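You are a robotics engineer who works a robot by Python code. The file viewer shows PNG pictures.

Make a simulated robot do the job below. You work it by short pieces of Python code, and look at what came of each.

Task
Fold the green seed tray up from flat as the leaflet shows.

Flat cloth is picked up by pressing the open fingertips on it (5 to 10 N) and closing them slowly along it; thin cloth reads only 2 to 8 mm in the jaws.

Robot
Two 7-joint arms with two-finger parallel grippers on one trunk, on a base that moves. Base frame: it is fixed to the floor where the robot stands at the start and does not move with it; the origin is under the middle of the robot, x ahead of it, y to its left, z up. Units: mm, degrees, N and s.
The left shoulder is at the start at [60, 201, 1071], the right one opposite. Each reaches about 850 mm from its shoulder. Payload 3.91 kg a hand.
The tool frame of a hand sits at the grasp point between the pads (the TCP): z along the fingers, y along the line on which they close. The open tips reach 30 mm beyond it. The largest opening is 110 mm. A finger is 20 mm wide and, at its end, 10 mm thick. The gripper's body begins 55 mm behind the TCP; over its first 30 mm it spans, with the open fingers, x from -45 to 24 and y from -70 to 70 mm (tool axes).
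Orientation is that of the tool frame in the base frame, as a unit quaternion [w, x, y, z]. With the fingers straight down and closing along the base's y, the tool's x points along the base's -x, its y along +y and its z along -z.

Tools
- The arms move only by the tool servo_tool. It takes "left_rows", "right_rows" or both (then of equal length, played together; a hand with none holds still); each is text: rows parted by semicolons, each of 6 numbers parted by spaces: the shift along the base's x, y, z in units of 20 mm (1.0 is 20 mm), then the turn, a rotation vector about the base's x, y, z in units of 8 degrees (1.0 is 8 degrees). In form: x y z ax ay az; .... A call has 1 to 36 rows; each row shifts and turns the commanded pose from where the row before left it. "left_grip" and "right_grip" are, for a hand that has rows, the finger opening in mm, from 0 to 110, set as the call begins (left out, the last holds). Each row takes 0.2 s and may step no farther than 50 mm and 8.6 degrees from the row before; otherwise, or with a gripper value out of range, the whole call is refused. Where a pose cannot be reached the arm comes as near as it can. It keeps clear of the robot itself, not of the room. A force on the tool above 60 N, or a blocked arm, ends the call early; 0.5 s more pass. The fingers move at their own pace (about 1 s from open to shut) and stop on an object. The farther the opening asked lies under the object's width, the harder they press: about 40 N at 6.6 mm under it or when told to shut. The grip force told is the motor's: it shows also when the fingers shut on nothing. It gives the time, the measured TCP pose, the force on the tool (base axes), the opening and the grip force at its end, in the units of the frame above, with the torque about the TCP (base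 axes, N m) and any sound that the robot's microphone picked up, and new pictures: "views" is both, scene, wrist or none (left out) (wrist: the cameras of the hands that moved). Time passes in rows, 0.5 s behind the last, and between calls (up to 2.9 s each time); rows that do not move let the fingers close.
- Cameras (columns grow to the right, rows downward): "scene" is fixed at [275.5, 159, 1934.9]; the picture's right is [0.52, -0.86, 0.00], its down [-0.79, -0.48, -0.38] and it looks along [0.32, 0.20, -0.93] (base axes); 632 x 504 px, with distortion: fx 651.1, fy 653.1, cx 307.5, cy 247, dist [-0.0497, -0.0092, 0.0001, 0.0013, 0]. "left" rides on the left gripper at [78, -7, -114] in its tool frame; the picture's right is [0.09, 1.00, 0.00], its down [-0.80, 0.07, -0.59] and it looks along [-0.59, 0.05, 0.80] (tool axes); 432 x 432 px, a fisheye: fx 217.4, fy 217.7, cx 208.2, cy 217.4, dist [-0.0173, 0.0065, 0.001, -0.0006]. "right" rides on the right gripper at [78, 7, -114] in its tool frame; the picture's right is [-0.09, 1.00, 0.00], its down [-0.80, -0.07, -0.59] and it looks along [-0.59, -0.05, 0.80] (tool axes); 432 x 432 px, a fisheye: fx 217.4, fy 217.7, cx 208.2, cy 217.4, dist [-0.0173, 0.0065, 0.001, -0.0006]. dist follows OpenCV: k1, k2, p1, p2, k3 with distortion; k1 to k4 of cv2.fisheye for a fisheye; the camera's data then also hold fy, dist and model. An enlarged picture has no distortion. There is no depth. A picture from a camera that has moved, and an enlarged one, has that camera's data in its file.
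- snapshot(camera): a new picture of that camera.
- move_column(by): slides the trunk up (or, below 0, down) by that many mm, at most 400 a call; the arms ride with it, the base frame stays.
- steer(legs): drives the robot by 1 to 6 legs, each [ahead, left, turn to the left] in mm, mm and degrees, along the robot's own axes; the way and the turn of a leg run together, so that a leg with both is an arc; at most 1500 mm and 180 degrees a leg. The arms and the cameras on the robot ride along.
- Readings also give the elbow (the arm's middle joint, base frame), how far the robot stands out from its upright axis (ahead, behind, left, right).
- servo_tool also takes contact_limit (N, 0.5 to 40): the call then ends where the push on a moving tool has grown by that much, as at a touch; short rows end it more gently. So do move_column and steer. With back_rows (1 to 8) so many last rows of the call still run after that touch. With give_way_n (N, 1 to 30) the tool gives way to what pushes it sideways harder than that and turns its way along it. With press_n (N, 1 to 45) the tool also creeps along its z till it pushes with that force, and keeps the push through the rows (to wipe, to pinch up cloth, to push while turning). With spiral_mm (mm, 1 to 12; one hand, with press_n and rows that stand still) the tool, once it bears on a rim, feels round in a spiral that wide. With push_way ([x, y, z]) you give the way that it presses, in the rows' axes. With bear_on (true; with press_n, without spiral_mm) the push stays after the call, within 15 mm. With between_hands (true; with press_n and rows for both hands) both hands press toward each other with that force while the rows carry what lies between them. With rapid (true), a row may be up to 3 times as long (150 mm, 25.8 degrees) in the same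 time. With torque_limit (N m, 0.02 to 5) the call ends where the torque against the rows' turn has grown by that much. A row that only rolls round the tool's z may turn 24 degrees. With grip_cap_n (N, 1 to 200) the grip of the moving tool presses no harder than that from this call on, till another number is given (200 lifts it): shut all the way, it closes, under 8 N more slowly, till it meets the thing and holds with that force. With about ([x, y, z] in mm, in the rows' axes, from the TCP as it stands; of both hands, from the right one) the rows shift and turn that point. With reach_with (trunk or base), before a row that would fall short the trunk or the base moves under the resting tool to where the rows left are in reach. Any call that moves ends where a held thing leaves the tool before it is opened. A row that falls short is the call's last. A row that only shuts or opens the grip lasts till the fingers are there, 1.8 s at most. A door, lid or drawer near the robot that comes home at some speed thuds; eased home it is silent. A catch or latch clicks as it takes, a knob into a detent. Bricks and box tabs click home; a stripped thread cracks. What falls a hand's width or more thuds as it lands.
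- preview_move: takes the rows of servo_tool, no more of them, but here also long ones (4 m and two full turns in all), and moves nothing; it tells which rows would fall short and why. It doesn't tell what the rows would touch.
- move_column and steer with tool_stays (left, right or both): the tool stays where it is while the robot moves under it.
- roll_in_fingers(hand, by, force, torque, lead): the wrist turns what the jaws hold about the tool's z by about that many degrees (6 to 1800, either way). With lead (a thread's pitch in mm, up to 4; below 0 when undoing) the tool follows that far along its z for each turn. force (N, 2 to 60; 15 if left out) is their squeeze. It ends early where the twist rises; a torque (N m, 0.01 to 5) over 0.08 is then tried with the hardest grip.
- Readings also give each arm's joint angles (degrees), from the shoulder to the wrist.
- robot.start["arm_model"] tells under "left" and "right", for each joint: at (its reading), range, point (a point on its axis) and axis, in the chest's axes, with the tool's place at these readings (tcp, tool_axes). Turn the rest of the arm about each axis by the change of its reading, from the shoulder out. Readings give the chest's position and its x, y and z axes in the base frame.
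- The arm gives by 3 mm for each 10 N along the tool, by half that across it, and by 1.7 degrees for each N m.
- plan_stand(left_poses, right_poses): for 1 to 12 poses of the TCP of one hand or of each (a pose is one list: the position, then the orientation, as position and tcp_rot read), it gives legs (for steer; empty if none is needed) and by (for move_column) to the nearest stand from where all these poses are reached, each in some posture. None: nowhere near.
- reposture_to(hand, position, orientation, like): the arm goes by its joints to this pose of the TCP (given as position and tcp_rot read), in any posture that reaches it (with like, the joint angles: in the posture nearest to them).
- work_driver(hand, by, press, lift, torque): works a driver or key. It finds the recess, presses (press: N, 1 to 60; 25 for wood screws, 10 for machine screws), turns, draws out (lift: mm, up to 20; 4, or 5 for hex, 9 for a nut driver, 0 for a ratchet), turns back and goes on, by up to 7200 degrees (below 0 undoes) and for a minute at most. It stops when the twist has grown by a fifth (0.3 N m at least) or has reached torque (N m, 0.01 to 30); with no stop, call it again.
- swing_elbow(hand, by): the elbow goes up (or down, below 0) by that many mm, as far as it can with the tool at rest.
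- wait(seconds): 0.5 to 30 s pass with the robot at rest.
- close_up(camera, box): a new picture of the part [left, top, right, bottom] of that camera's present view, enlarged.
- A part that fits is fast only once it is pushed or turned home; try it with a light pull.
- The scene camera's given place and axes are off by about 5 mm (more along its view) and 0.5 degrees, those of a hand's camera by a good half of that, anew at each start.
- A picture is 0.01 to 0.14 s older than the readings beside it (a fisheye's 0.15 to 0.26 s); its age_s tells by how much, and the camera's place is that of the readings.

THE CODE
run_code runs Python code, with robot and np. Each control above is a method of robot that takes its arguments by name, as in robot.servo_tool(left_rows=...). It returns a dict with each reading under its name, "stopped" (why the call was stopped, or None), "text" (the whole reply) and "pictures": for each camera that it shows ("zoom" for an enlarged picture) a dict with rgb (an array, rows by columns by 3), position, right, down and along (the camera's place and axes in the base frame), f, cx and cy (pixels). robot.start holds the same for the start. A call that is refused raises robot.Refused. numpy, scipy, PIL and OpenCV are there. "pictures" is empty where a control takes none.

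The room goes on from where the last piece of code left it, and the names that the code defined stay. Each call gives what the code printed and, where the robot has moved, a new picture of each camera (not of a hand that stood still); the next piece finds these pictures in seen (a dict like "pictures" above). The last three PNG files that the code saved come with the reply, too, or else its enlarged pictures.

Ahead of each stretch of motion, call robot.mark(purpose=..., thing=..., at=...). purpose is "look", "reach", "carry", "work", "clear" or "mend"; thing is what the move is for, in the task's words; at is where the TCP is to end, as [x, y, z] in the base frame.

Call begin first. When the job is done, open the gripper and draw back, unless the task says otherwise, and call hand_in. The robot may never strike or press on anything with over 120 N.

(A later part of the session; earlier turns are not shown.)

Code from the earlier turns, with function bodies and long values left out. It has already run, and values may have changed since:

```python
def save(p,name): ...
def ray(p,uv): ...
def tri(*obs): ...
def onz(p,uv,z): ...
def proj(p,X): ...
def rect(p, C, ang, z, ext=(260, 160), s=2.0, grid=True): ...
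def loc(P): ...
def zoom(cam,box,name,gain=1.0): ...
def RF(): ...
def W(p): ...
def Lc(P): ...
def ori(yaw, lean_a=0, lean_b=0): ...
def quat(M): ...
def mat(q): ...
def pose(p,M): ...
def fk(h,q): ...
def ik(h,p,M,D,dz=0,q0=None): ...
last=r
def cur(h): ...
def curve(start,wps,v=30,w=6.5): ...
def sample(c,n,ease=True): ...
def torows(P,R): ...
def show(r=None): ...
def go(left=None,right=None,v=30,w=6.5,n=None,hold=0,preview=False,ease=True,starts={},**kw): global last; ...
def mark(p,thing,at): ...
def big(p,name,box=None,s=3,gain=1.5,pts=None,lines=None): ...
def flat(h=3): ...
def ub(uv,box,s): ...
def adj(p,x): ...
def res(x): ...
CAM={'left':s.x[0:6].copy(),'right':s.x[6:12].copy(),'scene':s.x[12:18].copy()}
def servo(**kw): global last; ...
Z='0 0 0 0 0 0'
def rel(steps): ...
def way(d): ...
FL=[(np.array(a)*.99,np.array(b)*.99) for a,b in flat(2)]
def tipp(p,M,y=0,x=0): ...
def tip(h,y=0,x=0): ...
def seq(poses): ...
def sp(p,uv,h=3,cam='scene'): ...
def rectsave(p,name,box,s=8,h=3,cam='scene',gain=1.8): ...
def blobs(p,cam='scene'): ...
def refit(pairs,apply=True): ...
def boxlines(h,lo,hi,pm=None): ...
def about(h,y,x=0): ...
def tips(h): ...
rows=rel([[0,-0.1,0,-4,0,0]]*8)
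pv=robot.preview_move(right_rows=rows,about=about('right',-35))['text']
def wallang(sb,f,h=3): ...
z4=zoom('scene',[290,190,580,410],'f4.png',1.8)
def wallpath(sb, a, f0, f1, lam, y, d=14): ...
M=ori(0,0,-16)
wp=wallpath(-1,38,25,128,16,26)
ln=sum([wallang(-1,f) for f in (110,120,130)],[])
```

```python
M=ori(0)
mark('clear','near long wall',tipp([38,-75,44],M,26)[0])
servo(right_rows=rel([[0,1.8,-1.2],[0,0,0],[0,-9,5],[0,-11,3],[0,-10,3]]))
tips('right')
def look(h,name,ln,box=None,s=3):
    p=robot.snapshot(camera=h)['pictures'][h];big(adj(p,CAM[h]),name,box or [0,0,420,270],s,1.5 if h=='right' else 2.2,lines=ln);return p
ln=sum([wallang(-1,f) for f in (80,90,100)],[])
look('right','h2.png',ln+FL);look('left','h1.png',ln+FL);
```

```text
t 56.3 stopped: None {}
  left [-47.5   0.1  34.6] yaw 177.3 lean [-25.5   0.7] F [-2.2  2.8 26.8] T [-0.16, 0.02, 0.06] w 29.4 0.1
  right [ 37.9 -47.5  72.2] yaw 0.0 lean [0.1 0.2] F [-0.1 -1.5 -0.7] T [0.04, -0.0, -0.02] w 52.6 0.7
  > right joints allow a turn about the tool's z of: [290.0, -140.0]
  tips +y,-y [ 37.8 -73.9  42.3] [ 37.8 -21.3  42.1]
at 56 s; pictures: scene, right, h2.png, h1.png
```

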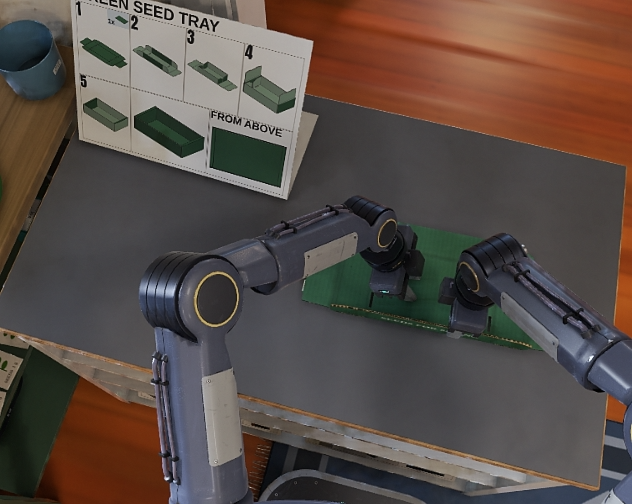

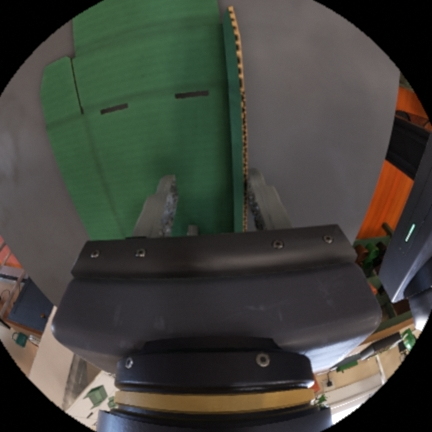

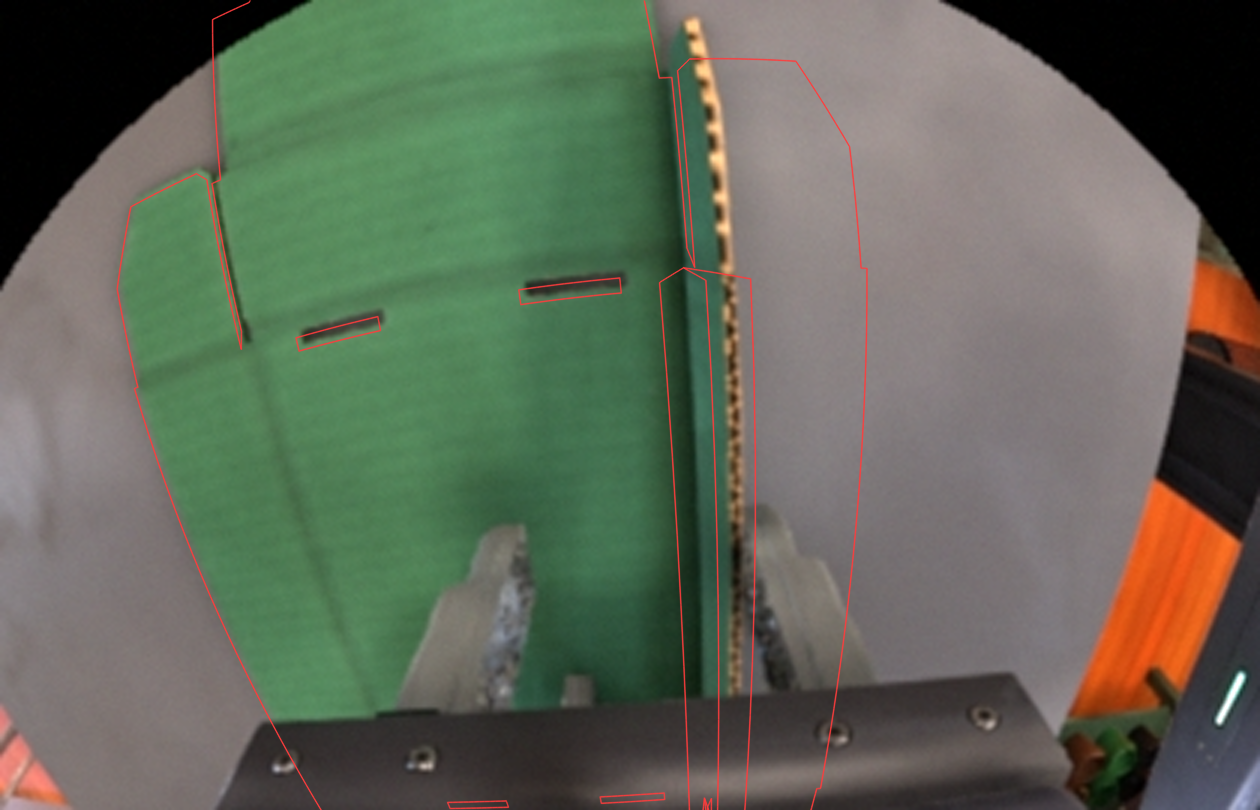

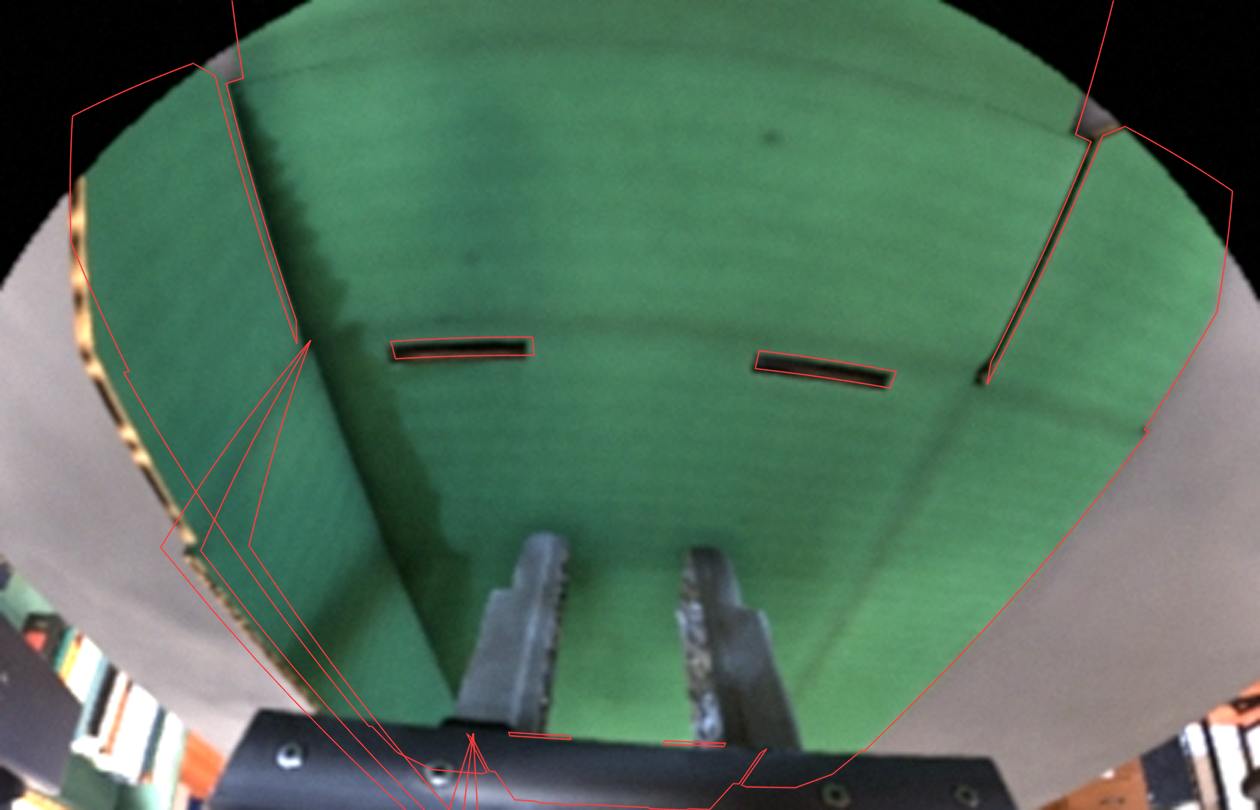

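```python
p=zoom('right',[205,150,295,240],'h1.png',1.6)
look('right','h2.png',ln+FL);
```

```text
at 56 s; pictures: h1.png, h2.png
```

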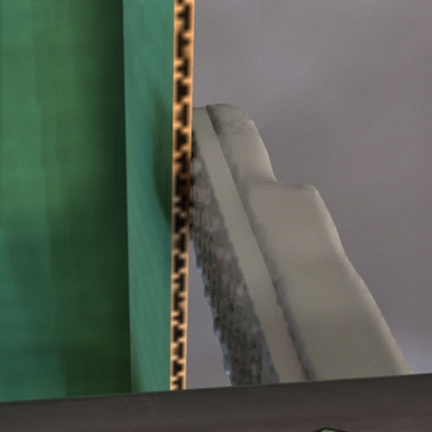

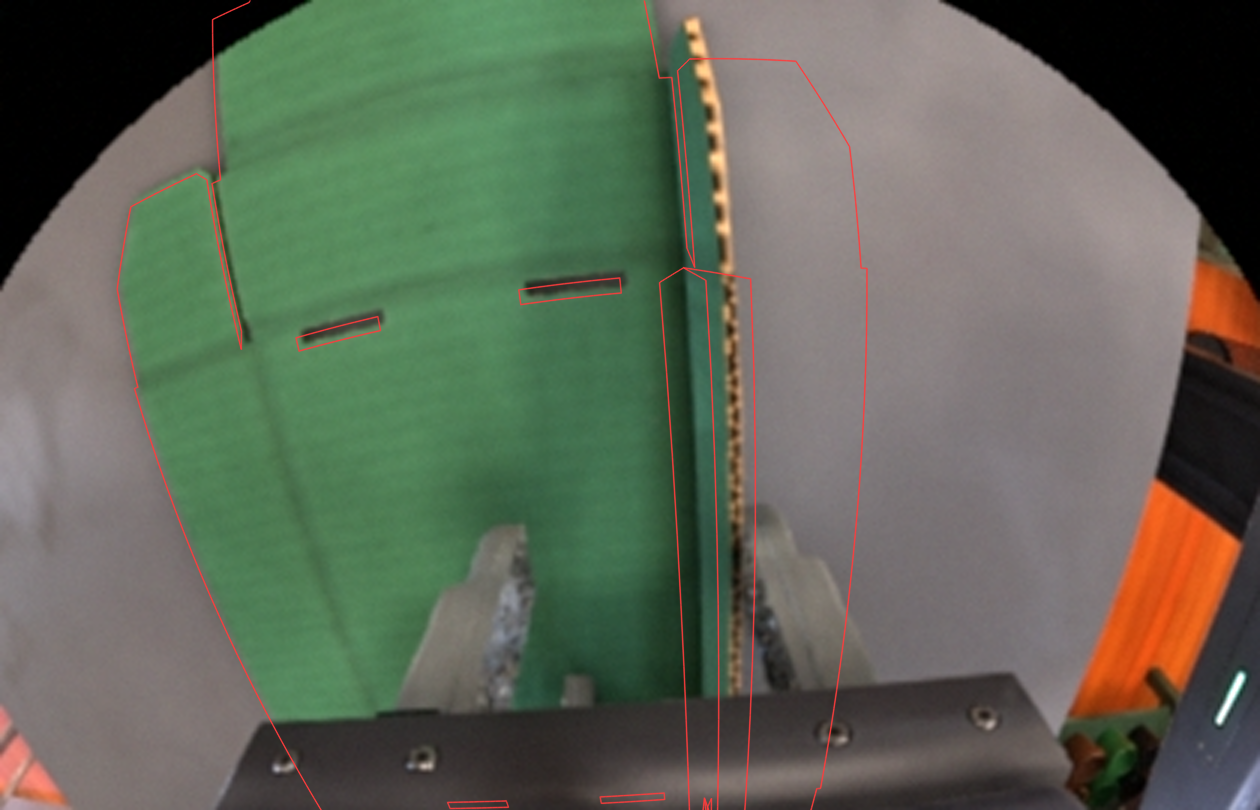

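```python
servo(right_rows=rel([[0,-7,2],[0,-5,2],[0,0,0]]))
tips('right')
ln=sum([wallang(-1,f) for f in (70,80,90)],[])
p=zoom('right',[205,150,295,240],'h1.png',1.6)
look('right','h2.png',ln+FL);
```

```text
t 57.0 stopped: None {}
  left [-47.5   0.1  34.6] yaw 177.3 lean [-25.5   0.7] F [-2.4  2.7 26.5] T [-0.14, -0.02, 0.03] w 29.4 0.0
  right [ 37.3 -58.9  76.4] yaw -0.0 lean [-0.1  0.1] F [ 0.4 -0.7 -0.6] T [-0.0, -0.01, -0.01] w 52.5 0.4
  > right joints allow a turn about the tool's z of: [290.0, -140.0]
  tips +y,-y [ 37.3 -85.2  46.5] [ 37.4 -32.7  46.4]
at 57 s; pictures: scene, right, h1.png, h2.png
```

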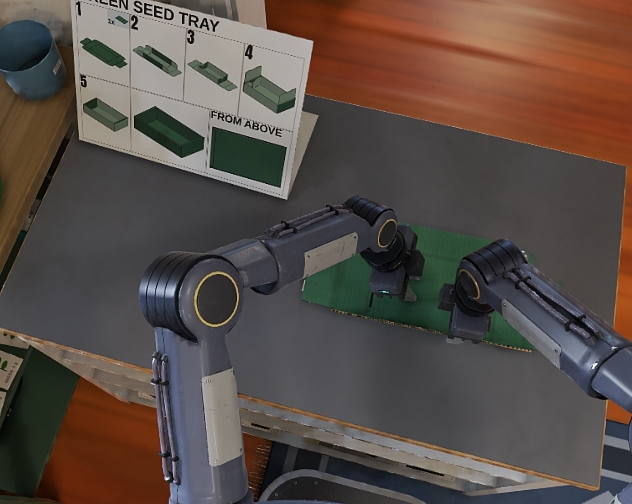

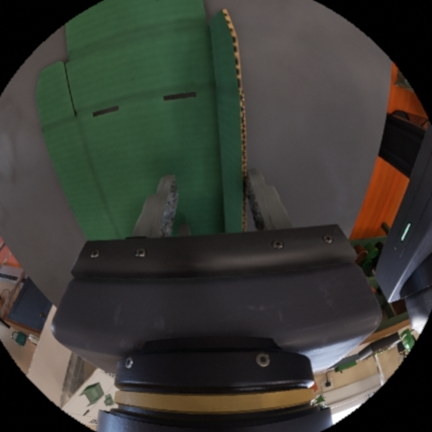

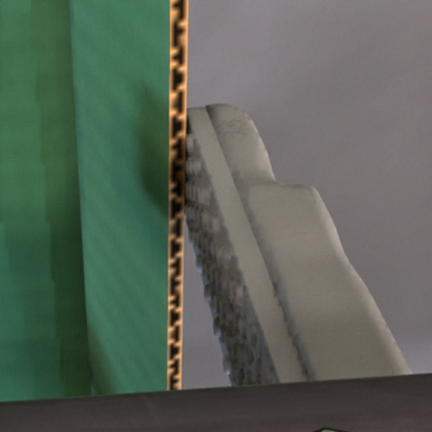

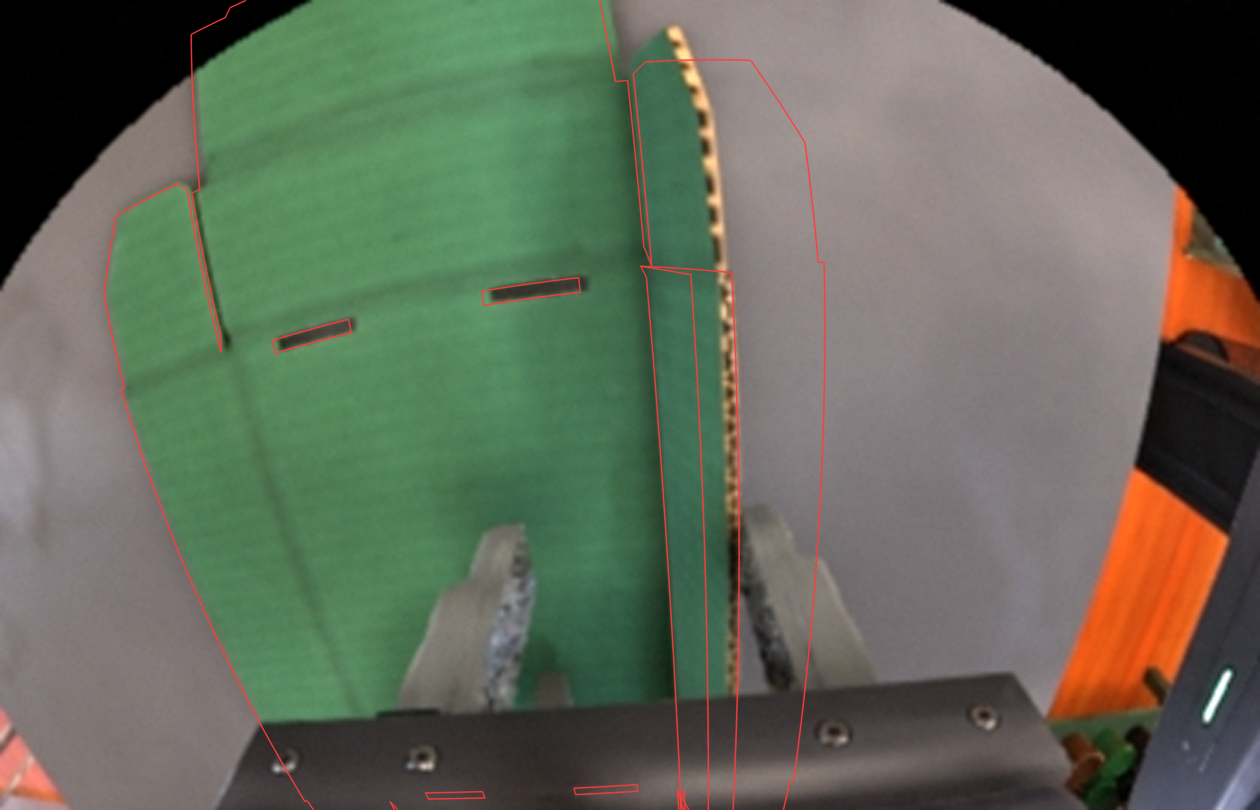

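```python
def onwall(sb,a,f,r):
    t=np.radians(f);return [a,sb*(66.3+r*np.cos(t)+1.5*np.sin(t)),1.5+r*np.sin(t)-1.5*np.cos(t)]
M=ori(0)
mark('work','near long wall (crease it)',tipp(onwall(-1,37,170,38),M,26)[0])
servo(left_rows='; '.join([Z]*4),press_n=12,push_way=[0,0,-1],left_grip=0,grip_cap_n=30)
servo(left_rows='; '.join([Z]*2),press_n=24,push_way=[0,0,-1],bear_on=True)
go(right=[tipp(onwall(-1,37,f,r),M,26) for f,r in ((90,45),(105,43),(120,41),(135,40),(147,39))],v=9,hold=2)
tips('right')
ln=sum([wallang(-1,f) for f in (130,140,150)],[])
look('left','h1.png',ln+FL);
```

```text
t 59.2 stopped: None {}
  left [-47.5  -2.1  33.9] yaw 177.2 lean [-25.    1.1] F [-1.  -2.2 11.2] T [-0.02, 0.01, -0.02] w 0.0 2.7
  right [ 37.3 -58.8  76.3] yaw 0.1 lean [0.1 0.3] F [-0.6 -1.4  0.7] T [-0.06, 0.02, 0.01] w 52.5 0.2
  > left joints allow a turn about the tool's z of: [130.0, -290.0]
t 59.8 stopped: None {}
  left [-47.5  -2.1  33.8] yaw 177.0 lean [-25.1   1.1] F [-2.4 -4.  24.3] T [-0.12, -0.0, -0.06] w 0.0 2.5
  right [ 37.2 -59.3  76.2] yaw 0.1 lean [0.1 0.3] F [ 0.8 -0.7 -0.3] T [0.01, -0.03, 0.03] w 52.5 0.8
  > left joints allow a turn about the tool's z of: [130.0, -290.0]
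t 61.9 stopped: None {}
  left [-47.6  -2.   33.8] yaw 177.0 lean [-25.1   1.1] F [-1.7 -3.1 24. ] T [-0.1, 0.01, -0.01] w 0.0 3.2
  right [36.6 -8.9 57.7] yaw 0.1 lean [-0.1  1.1] F [ 1.2 -6.1  8.3] T [-0.39, 0.0, 0.02] w 53.2 3.0
  > right joints allow a turn about the tool's z of: [280.0, -130.0]
  tips +y,-y [ 36.7 -36.1  28.2] [36.6 17.1 27.2]
at 62 s; pictures: scene, right, left, h1.png
```

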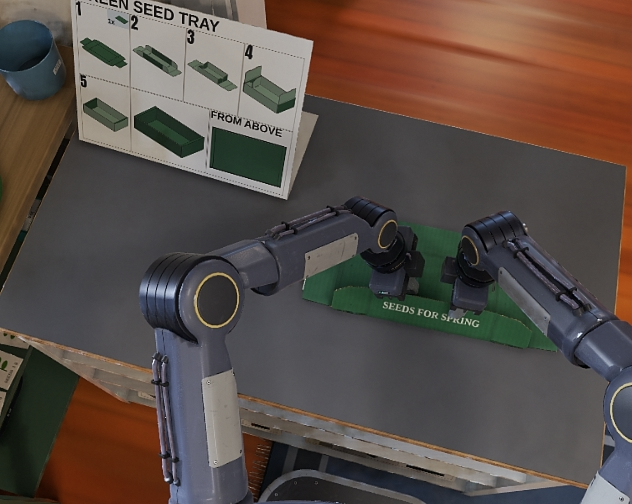

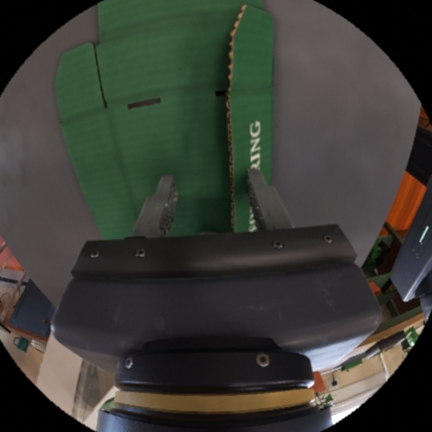

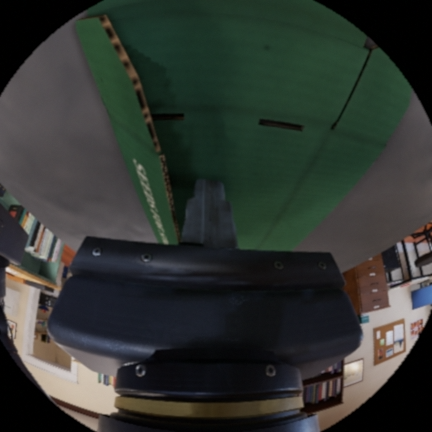

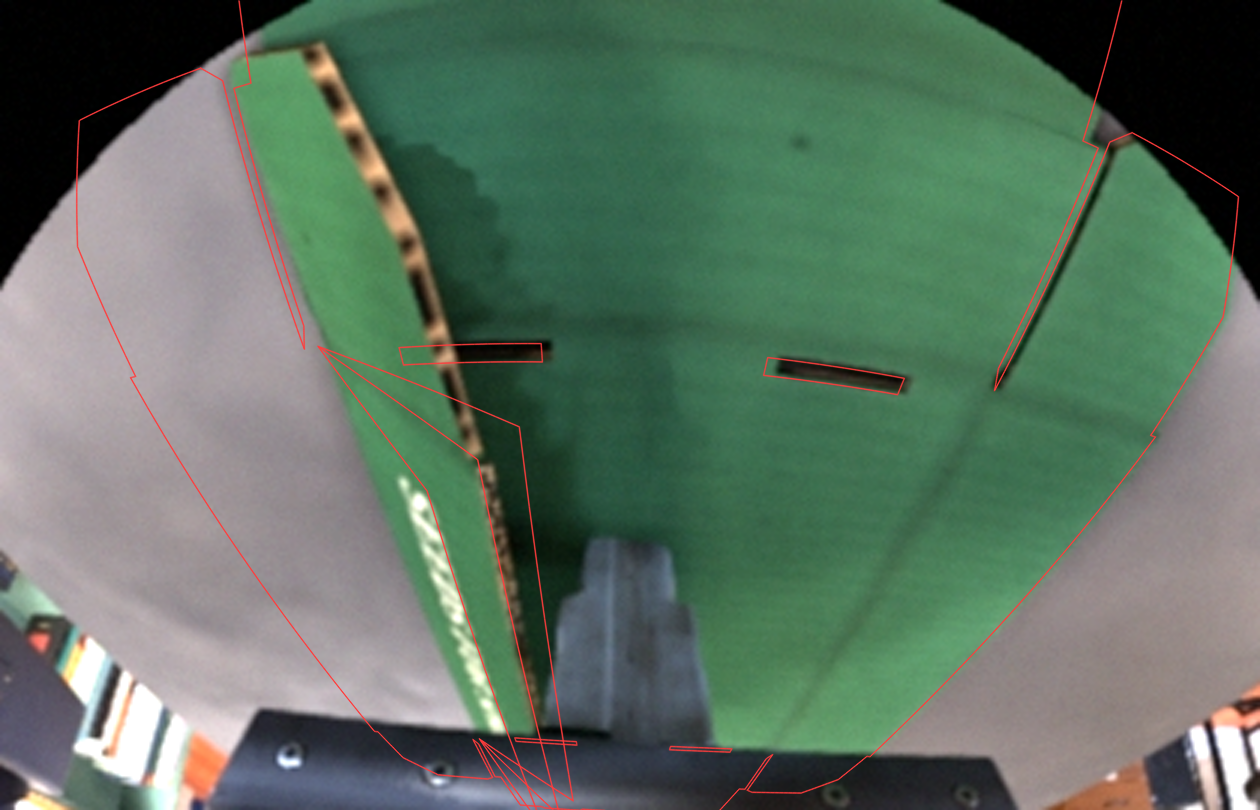

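```python
servo(right_rows=rel([[0,-2.2,2.6],[0,0,0],[0,0,0]]))
def wait(t):
    global last
    last=robot.wait(seconds=t);show()
wait(1);tips('right');wait(5);wait(1);tips('right')
```

```text
t 63.1 stopped: None {}
  left [-47.6  -2.   33.8] yaw 177.1 lean [-25.1   1.1] F [-2.3 -3.1 23.6] T [-0.13, -0.03, -0.02] w 0.0 3.0
  right [ 37.5 -10.6  57.4] yaw 0.1 lean [0.1 0.6] F [ 0.2 -3.4  4.7] T [-0.2, 0.0, -0.01] w 52.7 1.0
  > right joints allow a turn about the tool's z of: [280.0, -130.0]
t 64.1 stopped: None {}
  left [-47.5  -1.9  33.8] yaw 177.1 lean [-25.1   1.1] F [-2.3 -4.  22.4] T [-0.09, -0.02, -0.01] w 0.0 2.7
  right [ 37.6 -10.7  57.5] yaw 0.1 lean [0.2 0.5] F [ 0.9 -1.8  4.6] T [-0.22, 0.04, 0.01] w 52.7 1.4
  tips +y,-y [ 37.6 -37.3  27.8] [37.5 15.4 27.3]
t 69.1 stopped: None {}
  left [-47.5  -1.8  33.8] yaw 177.0 lean [-25.1   1.1] F [-1.5 -3.2 23.2] T [-0.11, -0.04, 0.01] w 0.0 3.1
  right [ 37.6 -10.6  57.5] yaw 0.1 lean [0.2 0.5] F [ 0.2 -1.7  4.6] T [-0.19, 0.02, -0.01] w 52.8 0.8
t 70.1 stopped: None {}
  left [-47.5  -1.8  33.8] yaw 177.0 lean [-25.1   1.1] F [-1.6 -3.7 24.2] T [-0.12, -0.05, 0.01] w 0.0 2.8
  right [ 37.6 -10.6  57.5] yaw 0.1 lean [0.2 0.5] F [ 1.1 -2.2  4.1] T [-0.16, -0.02, 0.01] w 52.8 1.0
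  tips +y,-y [ 37.6 -37.3  27.8] [37.5 15.5 27.3]
at 70 s; pictures: scene
```

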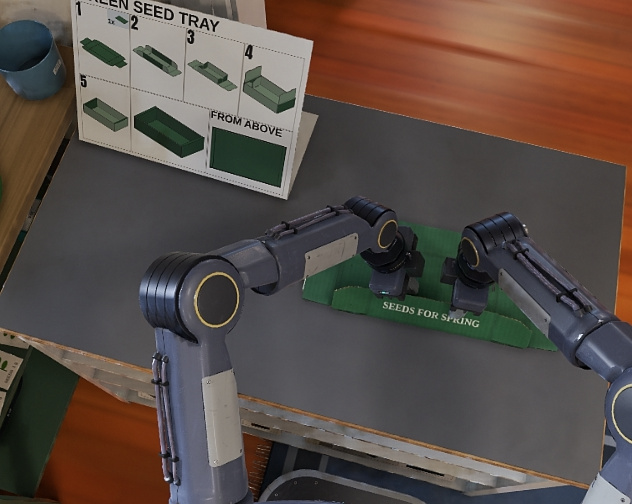

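```python
wait(6);wait(3);tips('right')
```

```text
t 76.1 stopped: None {}
  left [-47.5  -1.7  33.8] yaw 177.0 lean [-25.1   1.1] F [-1.7 -2.6 22.1] T [-0.11, -0.05, 0.0] w 0.0 2.9
  right [ 37.7 -10.5  57.5] yaw 0.1 lean [0.  0.6] F [ 0.1 -1.3  5. ] T [-0.18, -0.03, 0.02] w 52.8 1.0
t 79.1 stopped: None {}
  left [-47.4  -1.6  33.8] yaw 177.0 lean [-25.1   1.1] F [-1.2 -3.1 23.7] T [-0.12, -0.04, 0.0] w 0.0 3.2
  right [ 37.7 -10.5  57.5] yaw 0.1 lean [0.  0.6] F [ 0.4 -2.5  5.3] T [-0.2, 0.01, 0.04] w 52.8 1.4
  tips +y,-y [ 37.7 -37.2  27.8] [37.6 15.6 27.3]
at 79 s; pictures: scene
```

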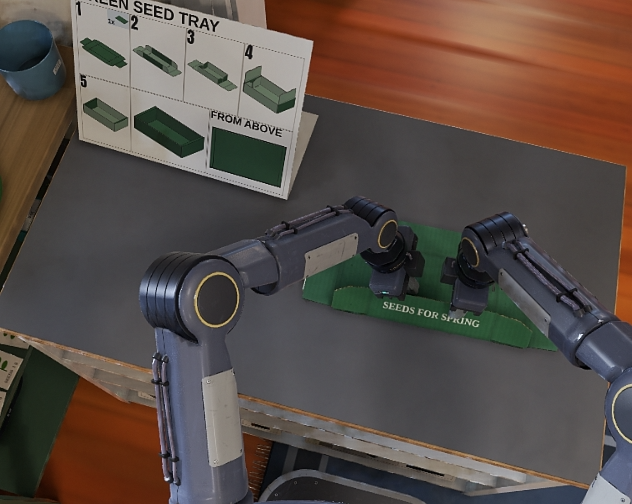

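```python
M=ori(0);Mf=ori(0,0,1.5)
e=tipp([45,123,9],Mf,-30)
mark('reach','far long wall',e[0])
go(right=[tipp([38,-58,43],M,26),tipp([38,-78,50],M,27),tipp([39,-84,62],M,30),tipp([41,-55,66],M,30),tipp([44,95,36],Mf,-30),e],v=17,right_grip=60,hold=1)
tips('right')
ln=sum([wallang(-1,f) for f in (60,70,80,90)],[])
look('left','h1.png',ln+FL);p=look('right','h2.png',ln+FL);print(np.array(blobs(p,'right')).reshape(-1,4))
z4=zoom('scene',[290,190,580,410],'f4.png',1.8);big(adj(z4,CAM['scene']),'f4.png',None,2,1.8,lines=ln+FL)
```

```text
t 83.1 stopped: None {}
  left [-47.6  -1.5  33.8] yaw 177.1 lean [-25.2   1.1] F [-1.  -3.5 22.5] T [-0.09, -0.0, -0.06] w 0.0 2.6
  right [45.  93.1 40.9] yaw 0.0 lean [-0.2  1. ] F [-0.3  0.2  0.4] T [-0.01, 0.0, -0.03] w 59.6 0.1
  > right joints allow a turn about the tool's z of: [260.0, -110.0]
  tips +y,-y [45.1 62.7 11.5] [ 45.  122.3  10.4]
[[101.3  34.9 103.9  39.3]
 [101.3 -34.9 104.  -30. ]]
at 83 s; pictures: scene, right, h1.png, h2.png, f4.png
```

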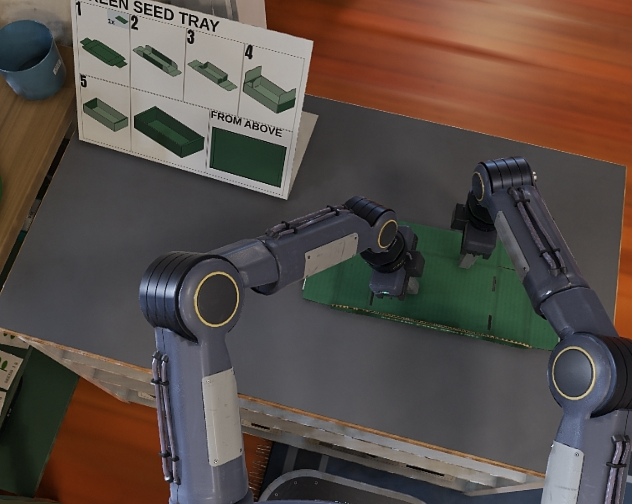

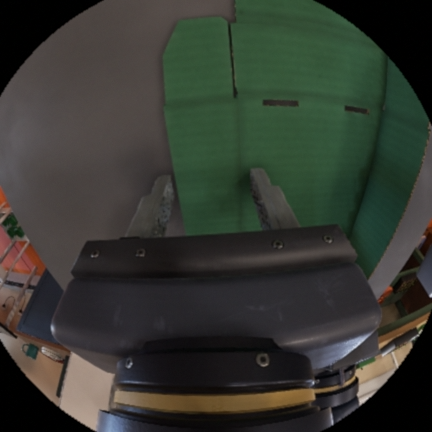

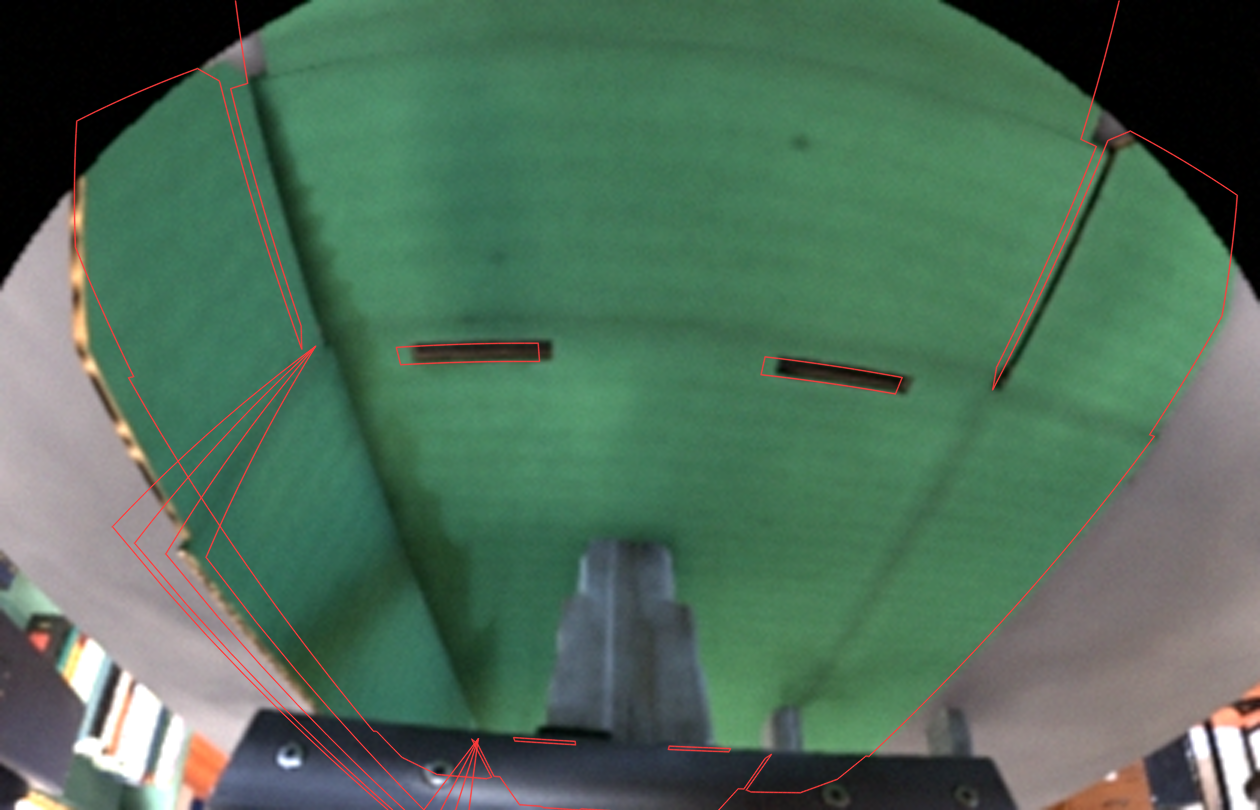

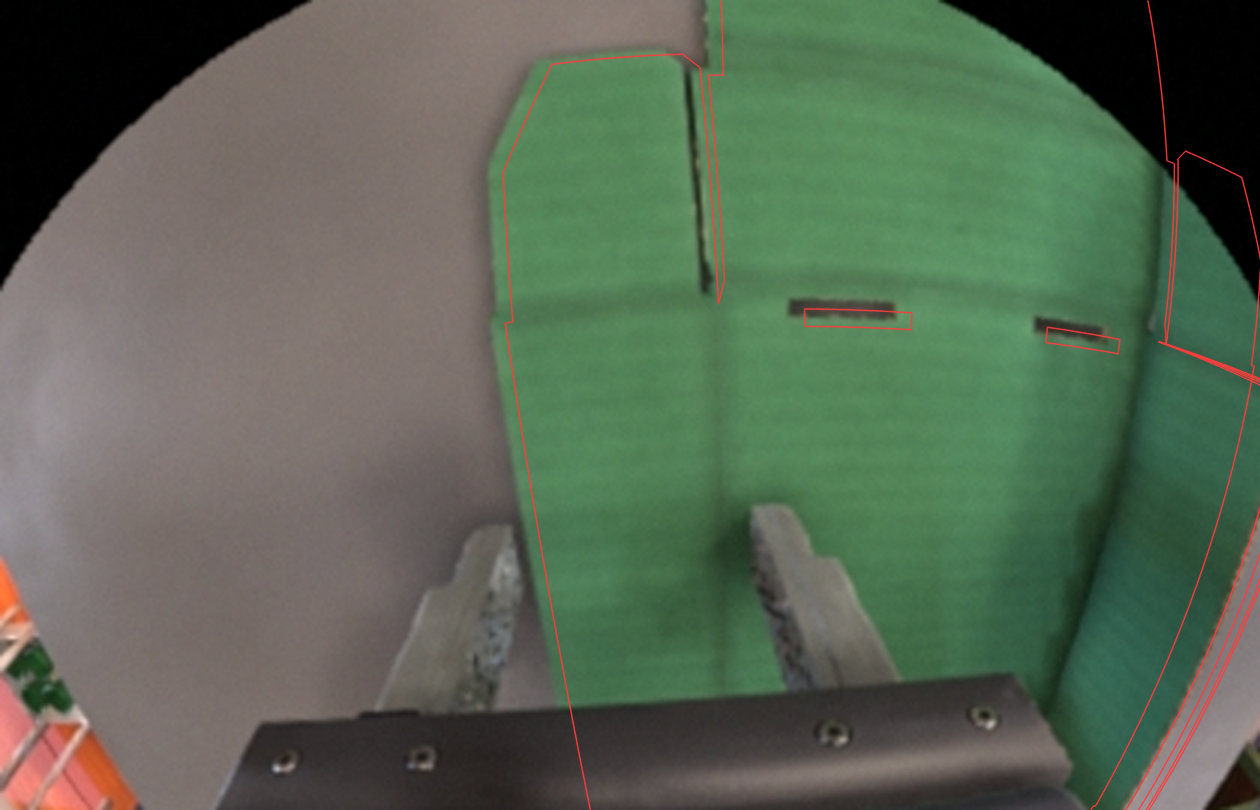

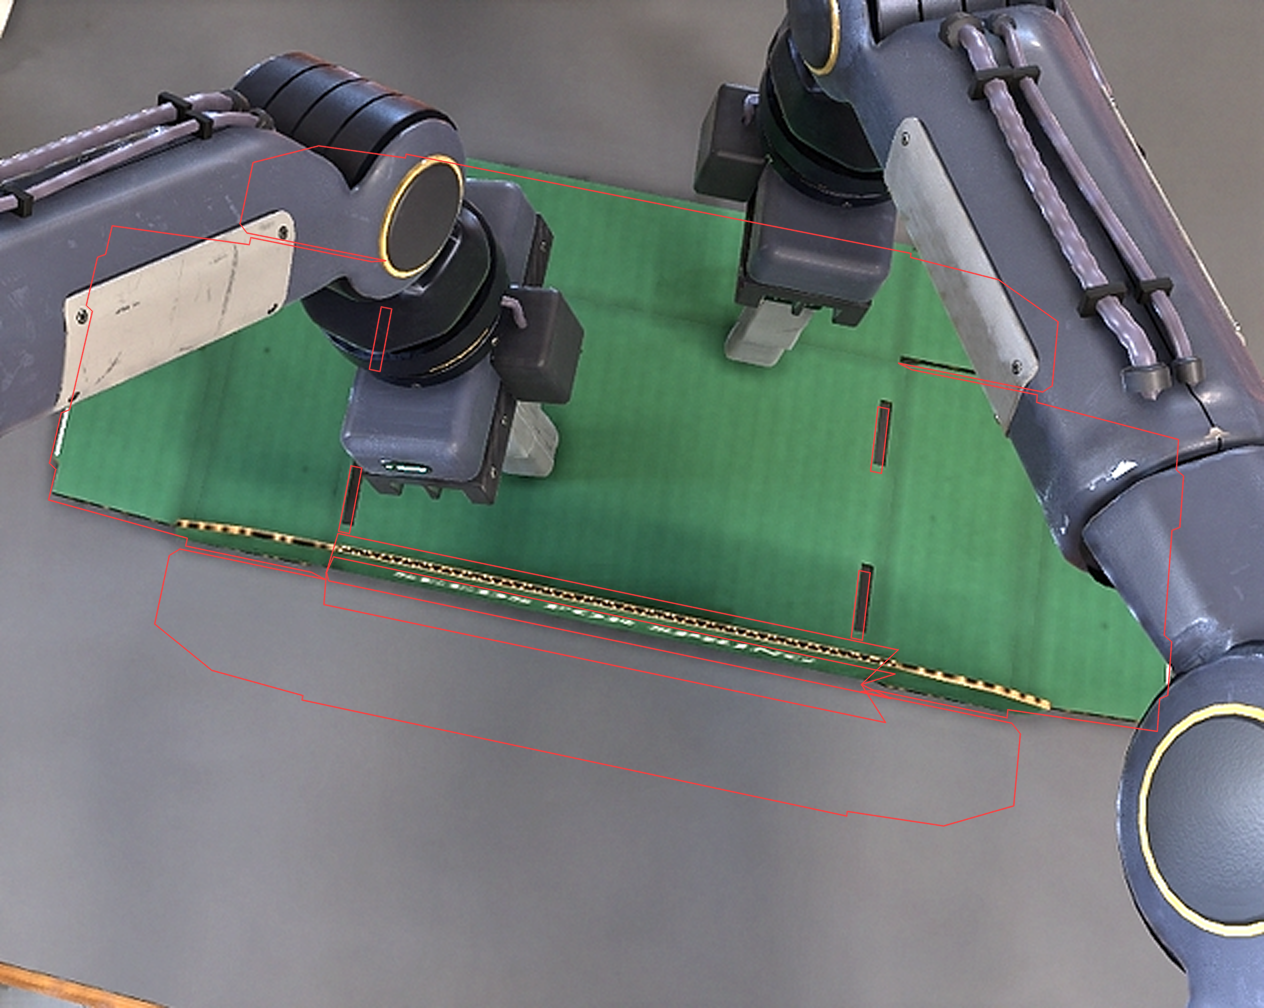

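```python
pr=[(f,sp(z4,ub(uv,[0,0],2))[:2]) for f,uv in [((101.3,34.9),(883,433.5)),((101.3,-34.9),(863.5,598)),((-101.3,-48.8),(348,525)),((-218,-60.5),(51,491))]]
refit(pr)
p=zoom('right',[130,130,230,230],'h1.png',1.6)
im=np.asarray(p['rgb']).astype(float);g=im[...,1]-(im[...,0]+im[...,2])/2
for row in (60,150,230,330,400):
    c=np.argmax(g[row]>18);print(row,c,sp(p,(c-.5,row),3,'right'))
tips('right')
big(adj(p,CAM['right']),'h1.png',None,2,1.6,pts=[tip('right',-29.8,10.8),tip('right',-29.8,-10.8)])
```

```text
shift [0.8 2.8] turn -0.14 res [ 0.1 -0.1  0.1  0.2  0.4 -0.1 -0.6  0. ]
60 178 [ 79.9 118.9   3. ]
150 196 [ 63.6 118.8   3. ]
230 212 [ 47.1 118.8   3. ]
330 232 [ 23.4 118.7   3. ]
400 246 [  4.3 118.6   3. ]
  tips +y,-y [44.1 60.1 11.5] [ 43.9 119.7  10.4]
at 83 s; pictures: h1.png
```

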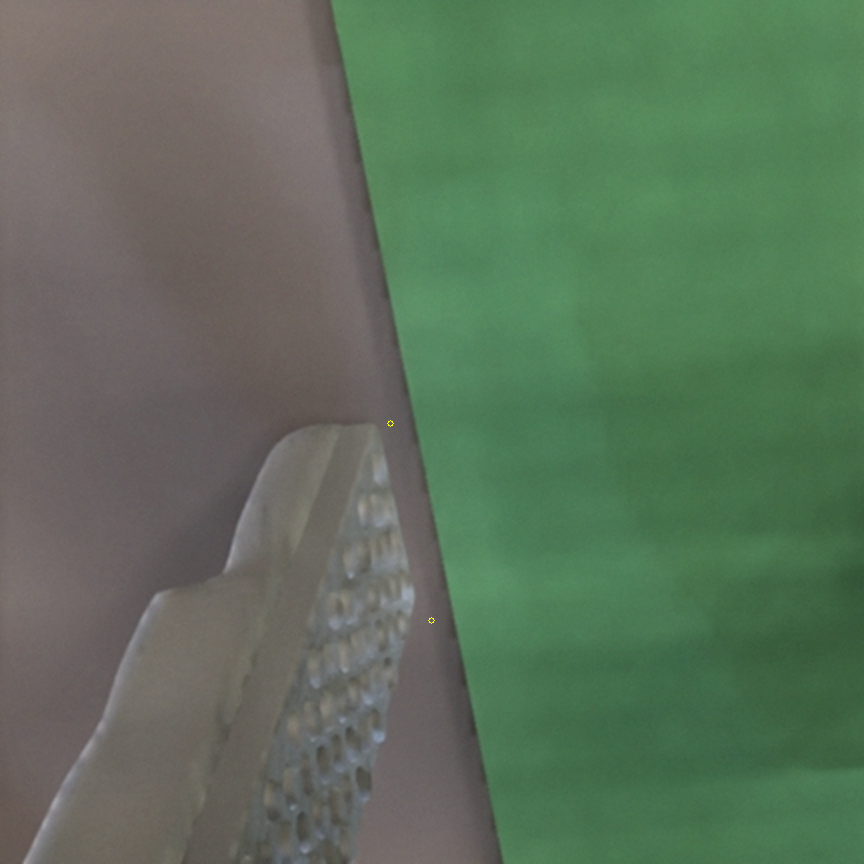

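```python
mark('reach','far long wall',tipp([44,120.5,1],Mf,-30)[0])
servo(right_rows=rel([[0,0.7,-4,-0.6,0,0],[0,0.3,-3.5],[0,0,-1.8],[0,0,0]]))
tips('right')
print(robot.preview_move(right_rows=rel([[0,0,0,3,0,0]]*16),about=about('right',35))['text'])
```

```text
t 84.0 stopped: None {}
  left [-48.5  -4.4  33.8] yaw 177.3 lean [-25.2   1. ] F [-2.5 -3.1 24.2] T [-0.09, -0.06, -0.02] w 0.0 2.9
  right [43.6 93.3 32.8] yaw 0.0 lean [-0.1  1.3] F [0.1 0.5 3.6] T [-0.09, 0.0, 0.03] w 59.6 0.0
  > right joints allow a turn about the tool's z of: [260.0, -110.0]
  tips +y,-y [43.7 62.8  3.5] [ 43.7 122.4   2.1]
every row is in reach
at 84 s; pictures: scene, right
```

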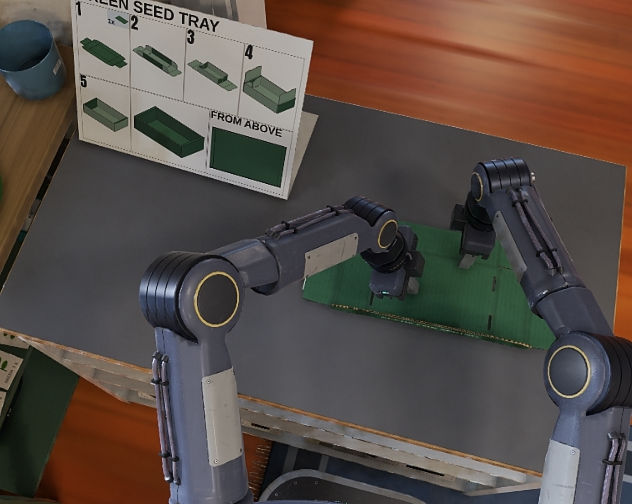

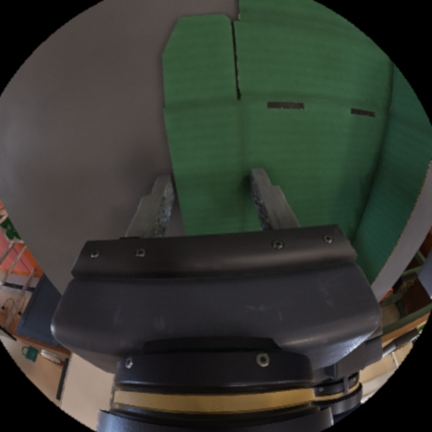

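```python
mark('work','far long wall (fold up)',tipp([44,54,3],ori(0,0,-48),35)[0])
servo(right_rows=rel([[0,-2.5,0.5,-0.5,0,0]]))
tips('right')
servo(right_rows=rel([[0,0,0]]*4),press_n=30,push_way=[0,0,-1])
tips('right')
servo(right_rows=rel([[0,0,0]]),right_grip=44,grip_cap_n=18)
tips('right')
p=zoom('right',[130,140,280,245],'h1.png',1.6)
```

```text
t 84.5 stopped: None {}
  left [-48.5  -4.4  33.8] yaw 177.3 lean [-25.2   1. ] F [-1.1 -3.3 23.4] T [-0.1, -0.05, 0.01] w 0.0 3.0
  right [45.3 90.2 32.2] yaw -0.1 lean [0.2 1.9] F [-0.1  2.6  2. ] T [-0.04, -0.02, 0.01] w 59.6 0.0
  > right joints allow a turn about the tool's z of: [260.0, -110.0]
  tips +y,-y [45.2 59.4  3.3] [ 45.3 119.    1.2]
t 85.5 stopped: None {}
  left [-48.5  -4.6  33.8] yaw 177.3 lean [-25.3   0.7] F [-0.8 -0.2 24.9] T [0.03, -0.01, -0.03] w 0.0 2.7
  right [45.1 89.4 31.3] yaw 0.1 lean [0.3 2.1] F [ 0.2  0.6 30.3] T [-0.49, -0.1, 0.06] w 59.3 0.2
  > right joints allow a turn about the tool's z of: [260.0, -110.0]
  tips +y,-y [44.9 58.7  2.4] [ 44.8 117.9   0.3]
t 91.0 stopped: None {}
  left [-48.4  -4.6  33.8] yaw 177.3 lean [-25.3   0.7] F [-2.  -0.9 24.2] T [-0.01, -0.02, 0.01] w 0.0 2.6
  right [44.9 89.9 31.3] yaw -0.1 lean [0.2 2.1] F [ 0.9 -0.6 27.9] T [-0.39, -0.11, 0.05] w 57.7 15.5
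  > right joints allow a turn about the tool's z of: [260.0, -110.0]
  tips +y,-y [44.8 59.9  2.4] [ 44.8 117.6   0.3]
at 91 s; pictures: scene, h1.png
```

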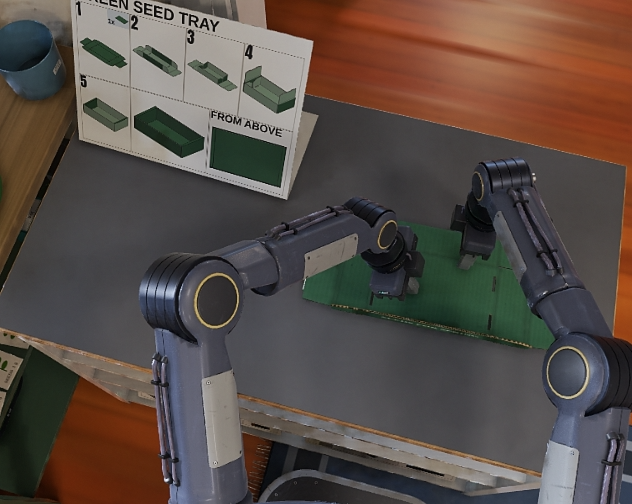

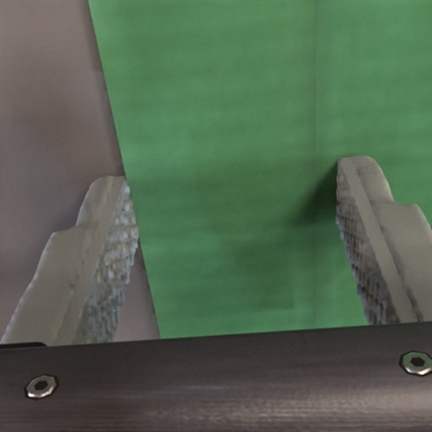

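```python
servo(right_rows=rel([[0,-0.8,0,2,0,0]]+[[0,0,0,3,0,0]]*8+[[0,0,0,3.7,0,0]]*6),about=about('right',37),press_n=30,push_way=[0,0,-1])
tips('right');print(last['right_joint angles'])
```

```text
t 96.7 stopped: None {}
  left [-48.5  -4.4  33.8] yaw 177.3 lean [-25.4   0.8] F [-1.3 -0.1 24.2] T [-0.04, -0.07, -0.03] w 0.0 2.4
  right [43.5 54.6 45.6] yaw -0.1 lean [ -0.  -46.4] F [-0.5 -3.4 21.7] T [-0.17, 0.02, 0.01] w 45.7 0.1
  > right joints allow a turn about the tool's z of: [360.0, -220.0]
  tips +y,-y [43.4 60.6  8.4] [43.5 92.1 41.5]
[-53.9, 72.8, -54.3, 97.4, -46.2, -13.5, -6.8]
at 97 s; pictures: scene, right
```

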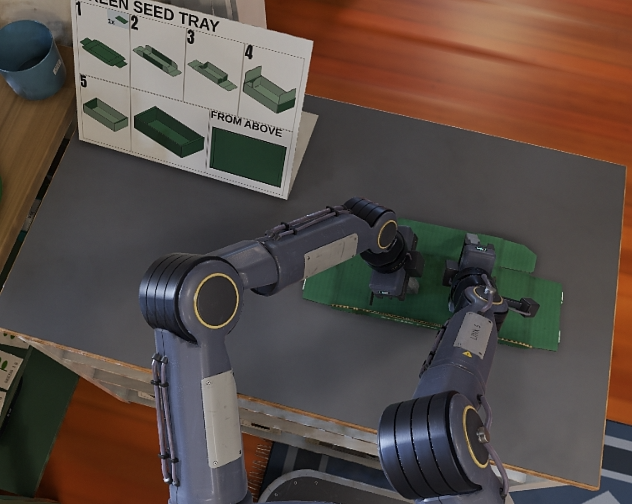

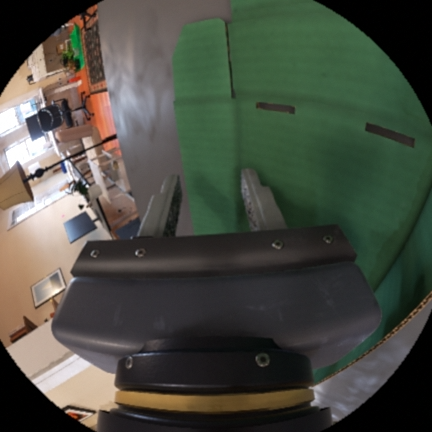

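```python
ln=sum([wallang(1,f) for f in (10,20,30)],[])+wallang(-1,80)
look('left','h1.png',ln+FL);p=look('right','h2.png',ln+FL);print(np.array(blobs(p,'right')).reshape(-1,4))
z4=zoom('scene',[290,190,580,410],'f4.png',1.8);big(adj(z4,CAM['scene']),'f4.png',None,2,1.8,lines=ln+FL)
```

```text
[[101.3  34.9 102.6  35.8]
 [101.3 -34.9 102.4 -34. ]]
at 97 s; pictures: h1.png, h2.png, f4.png
```

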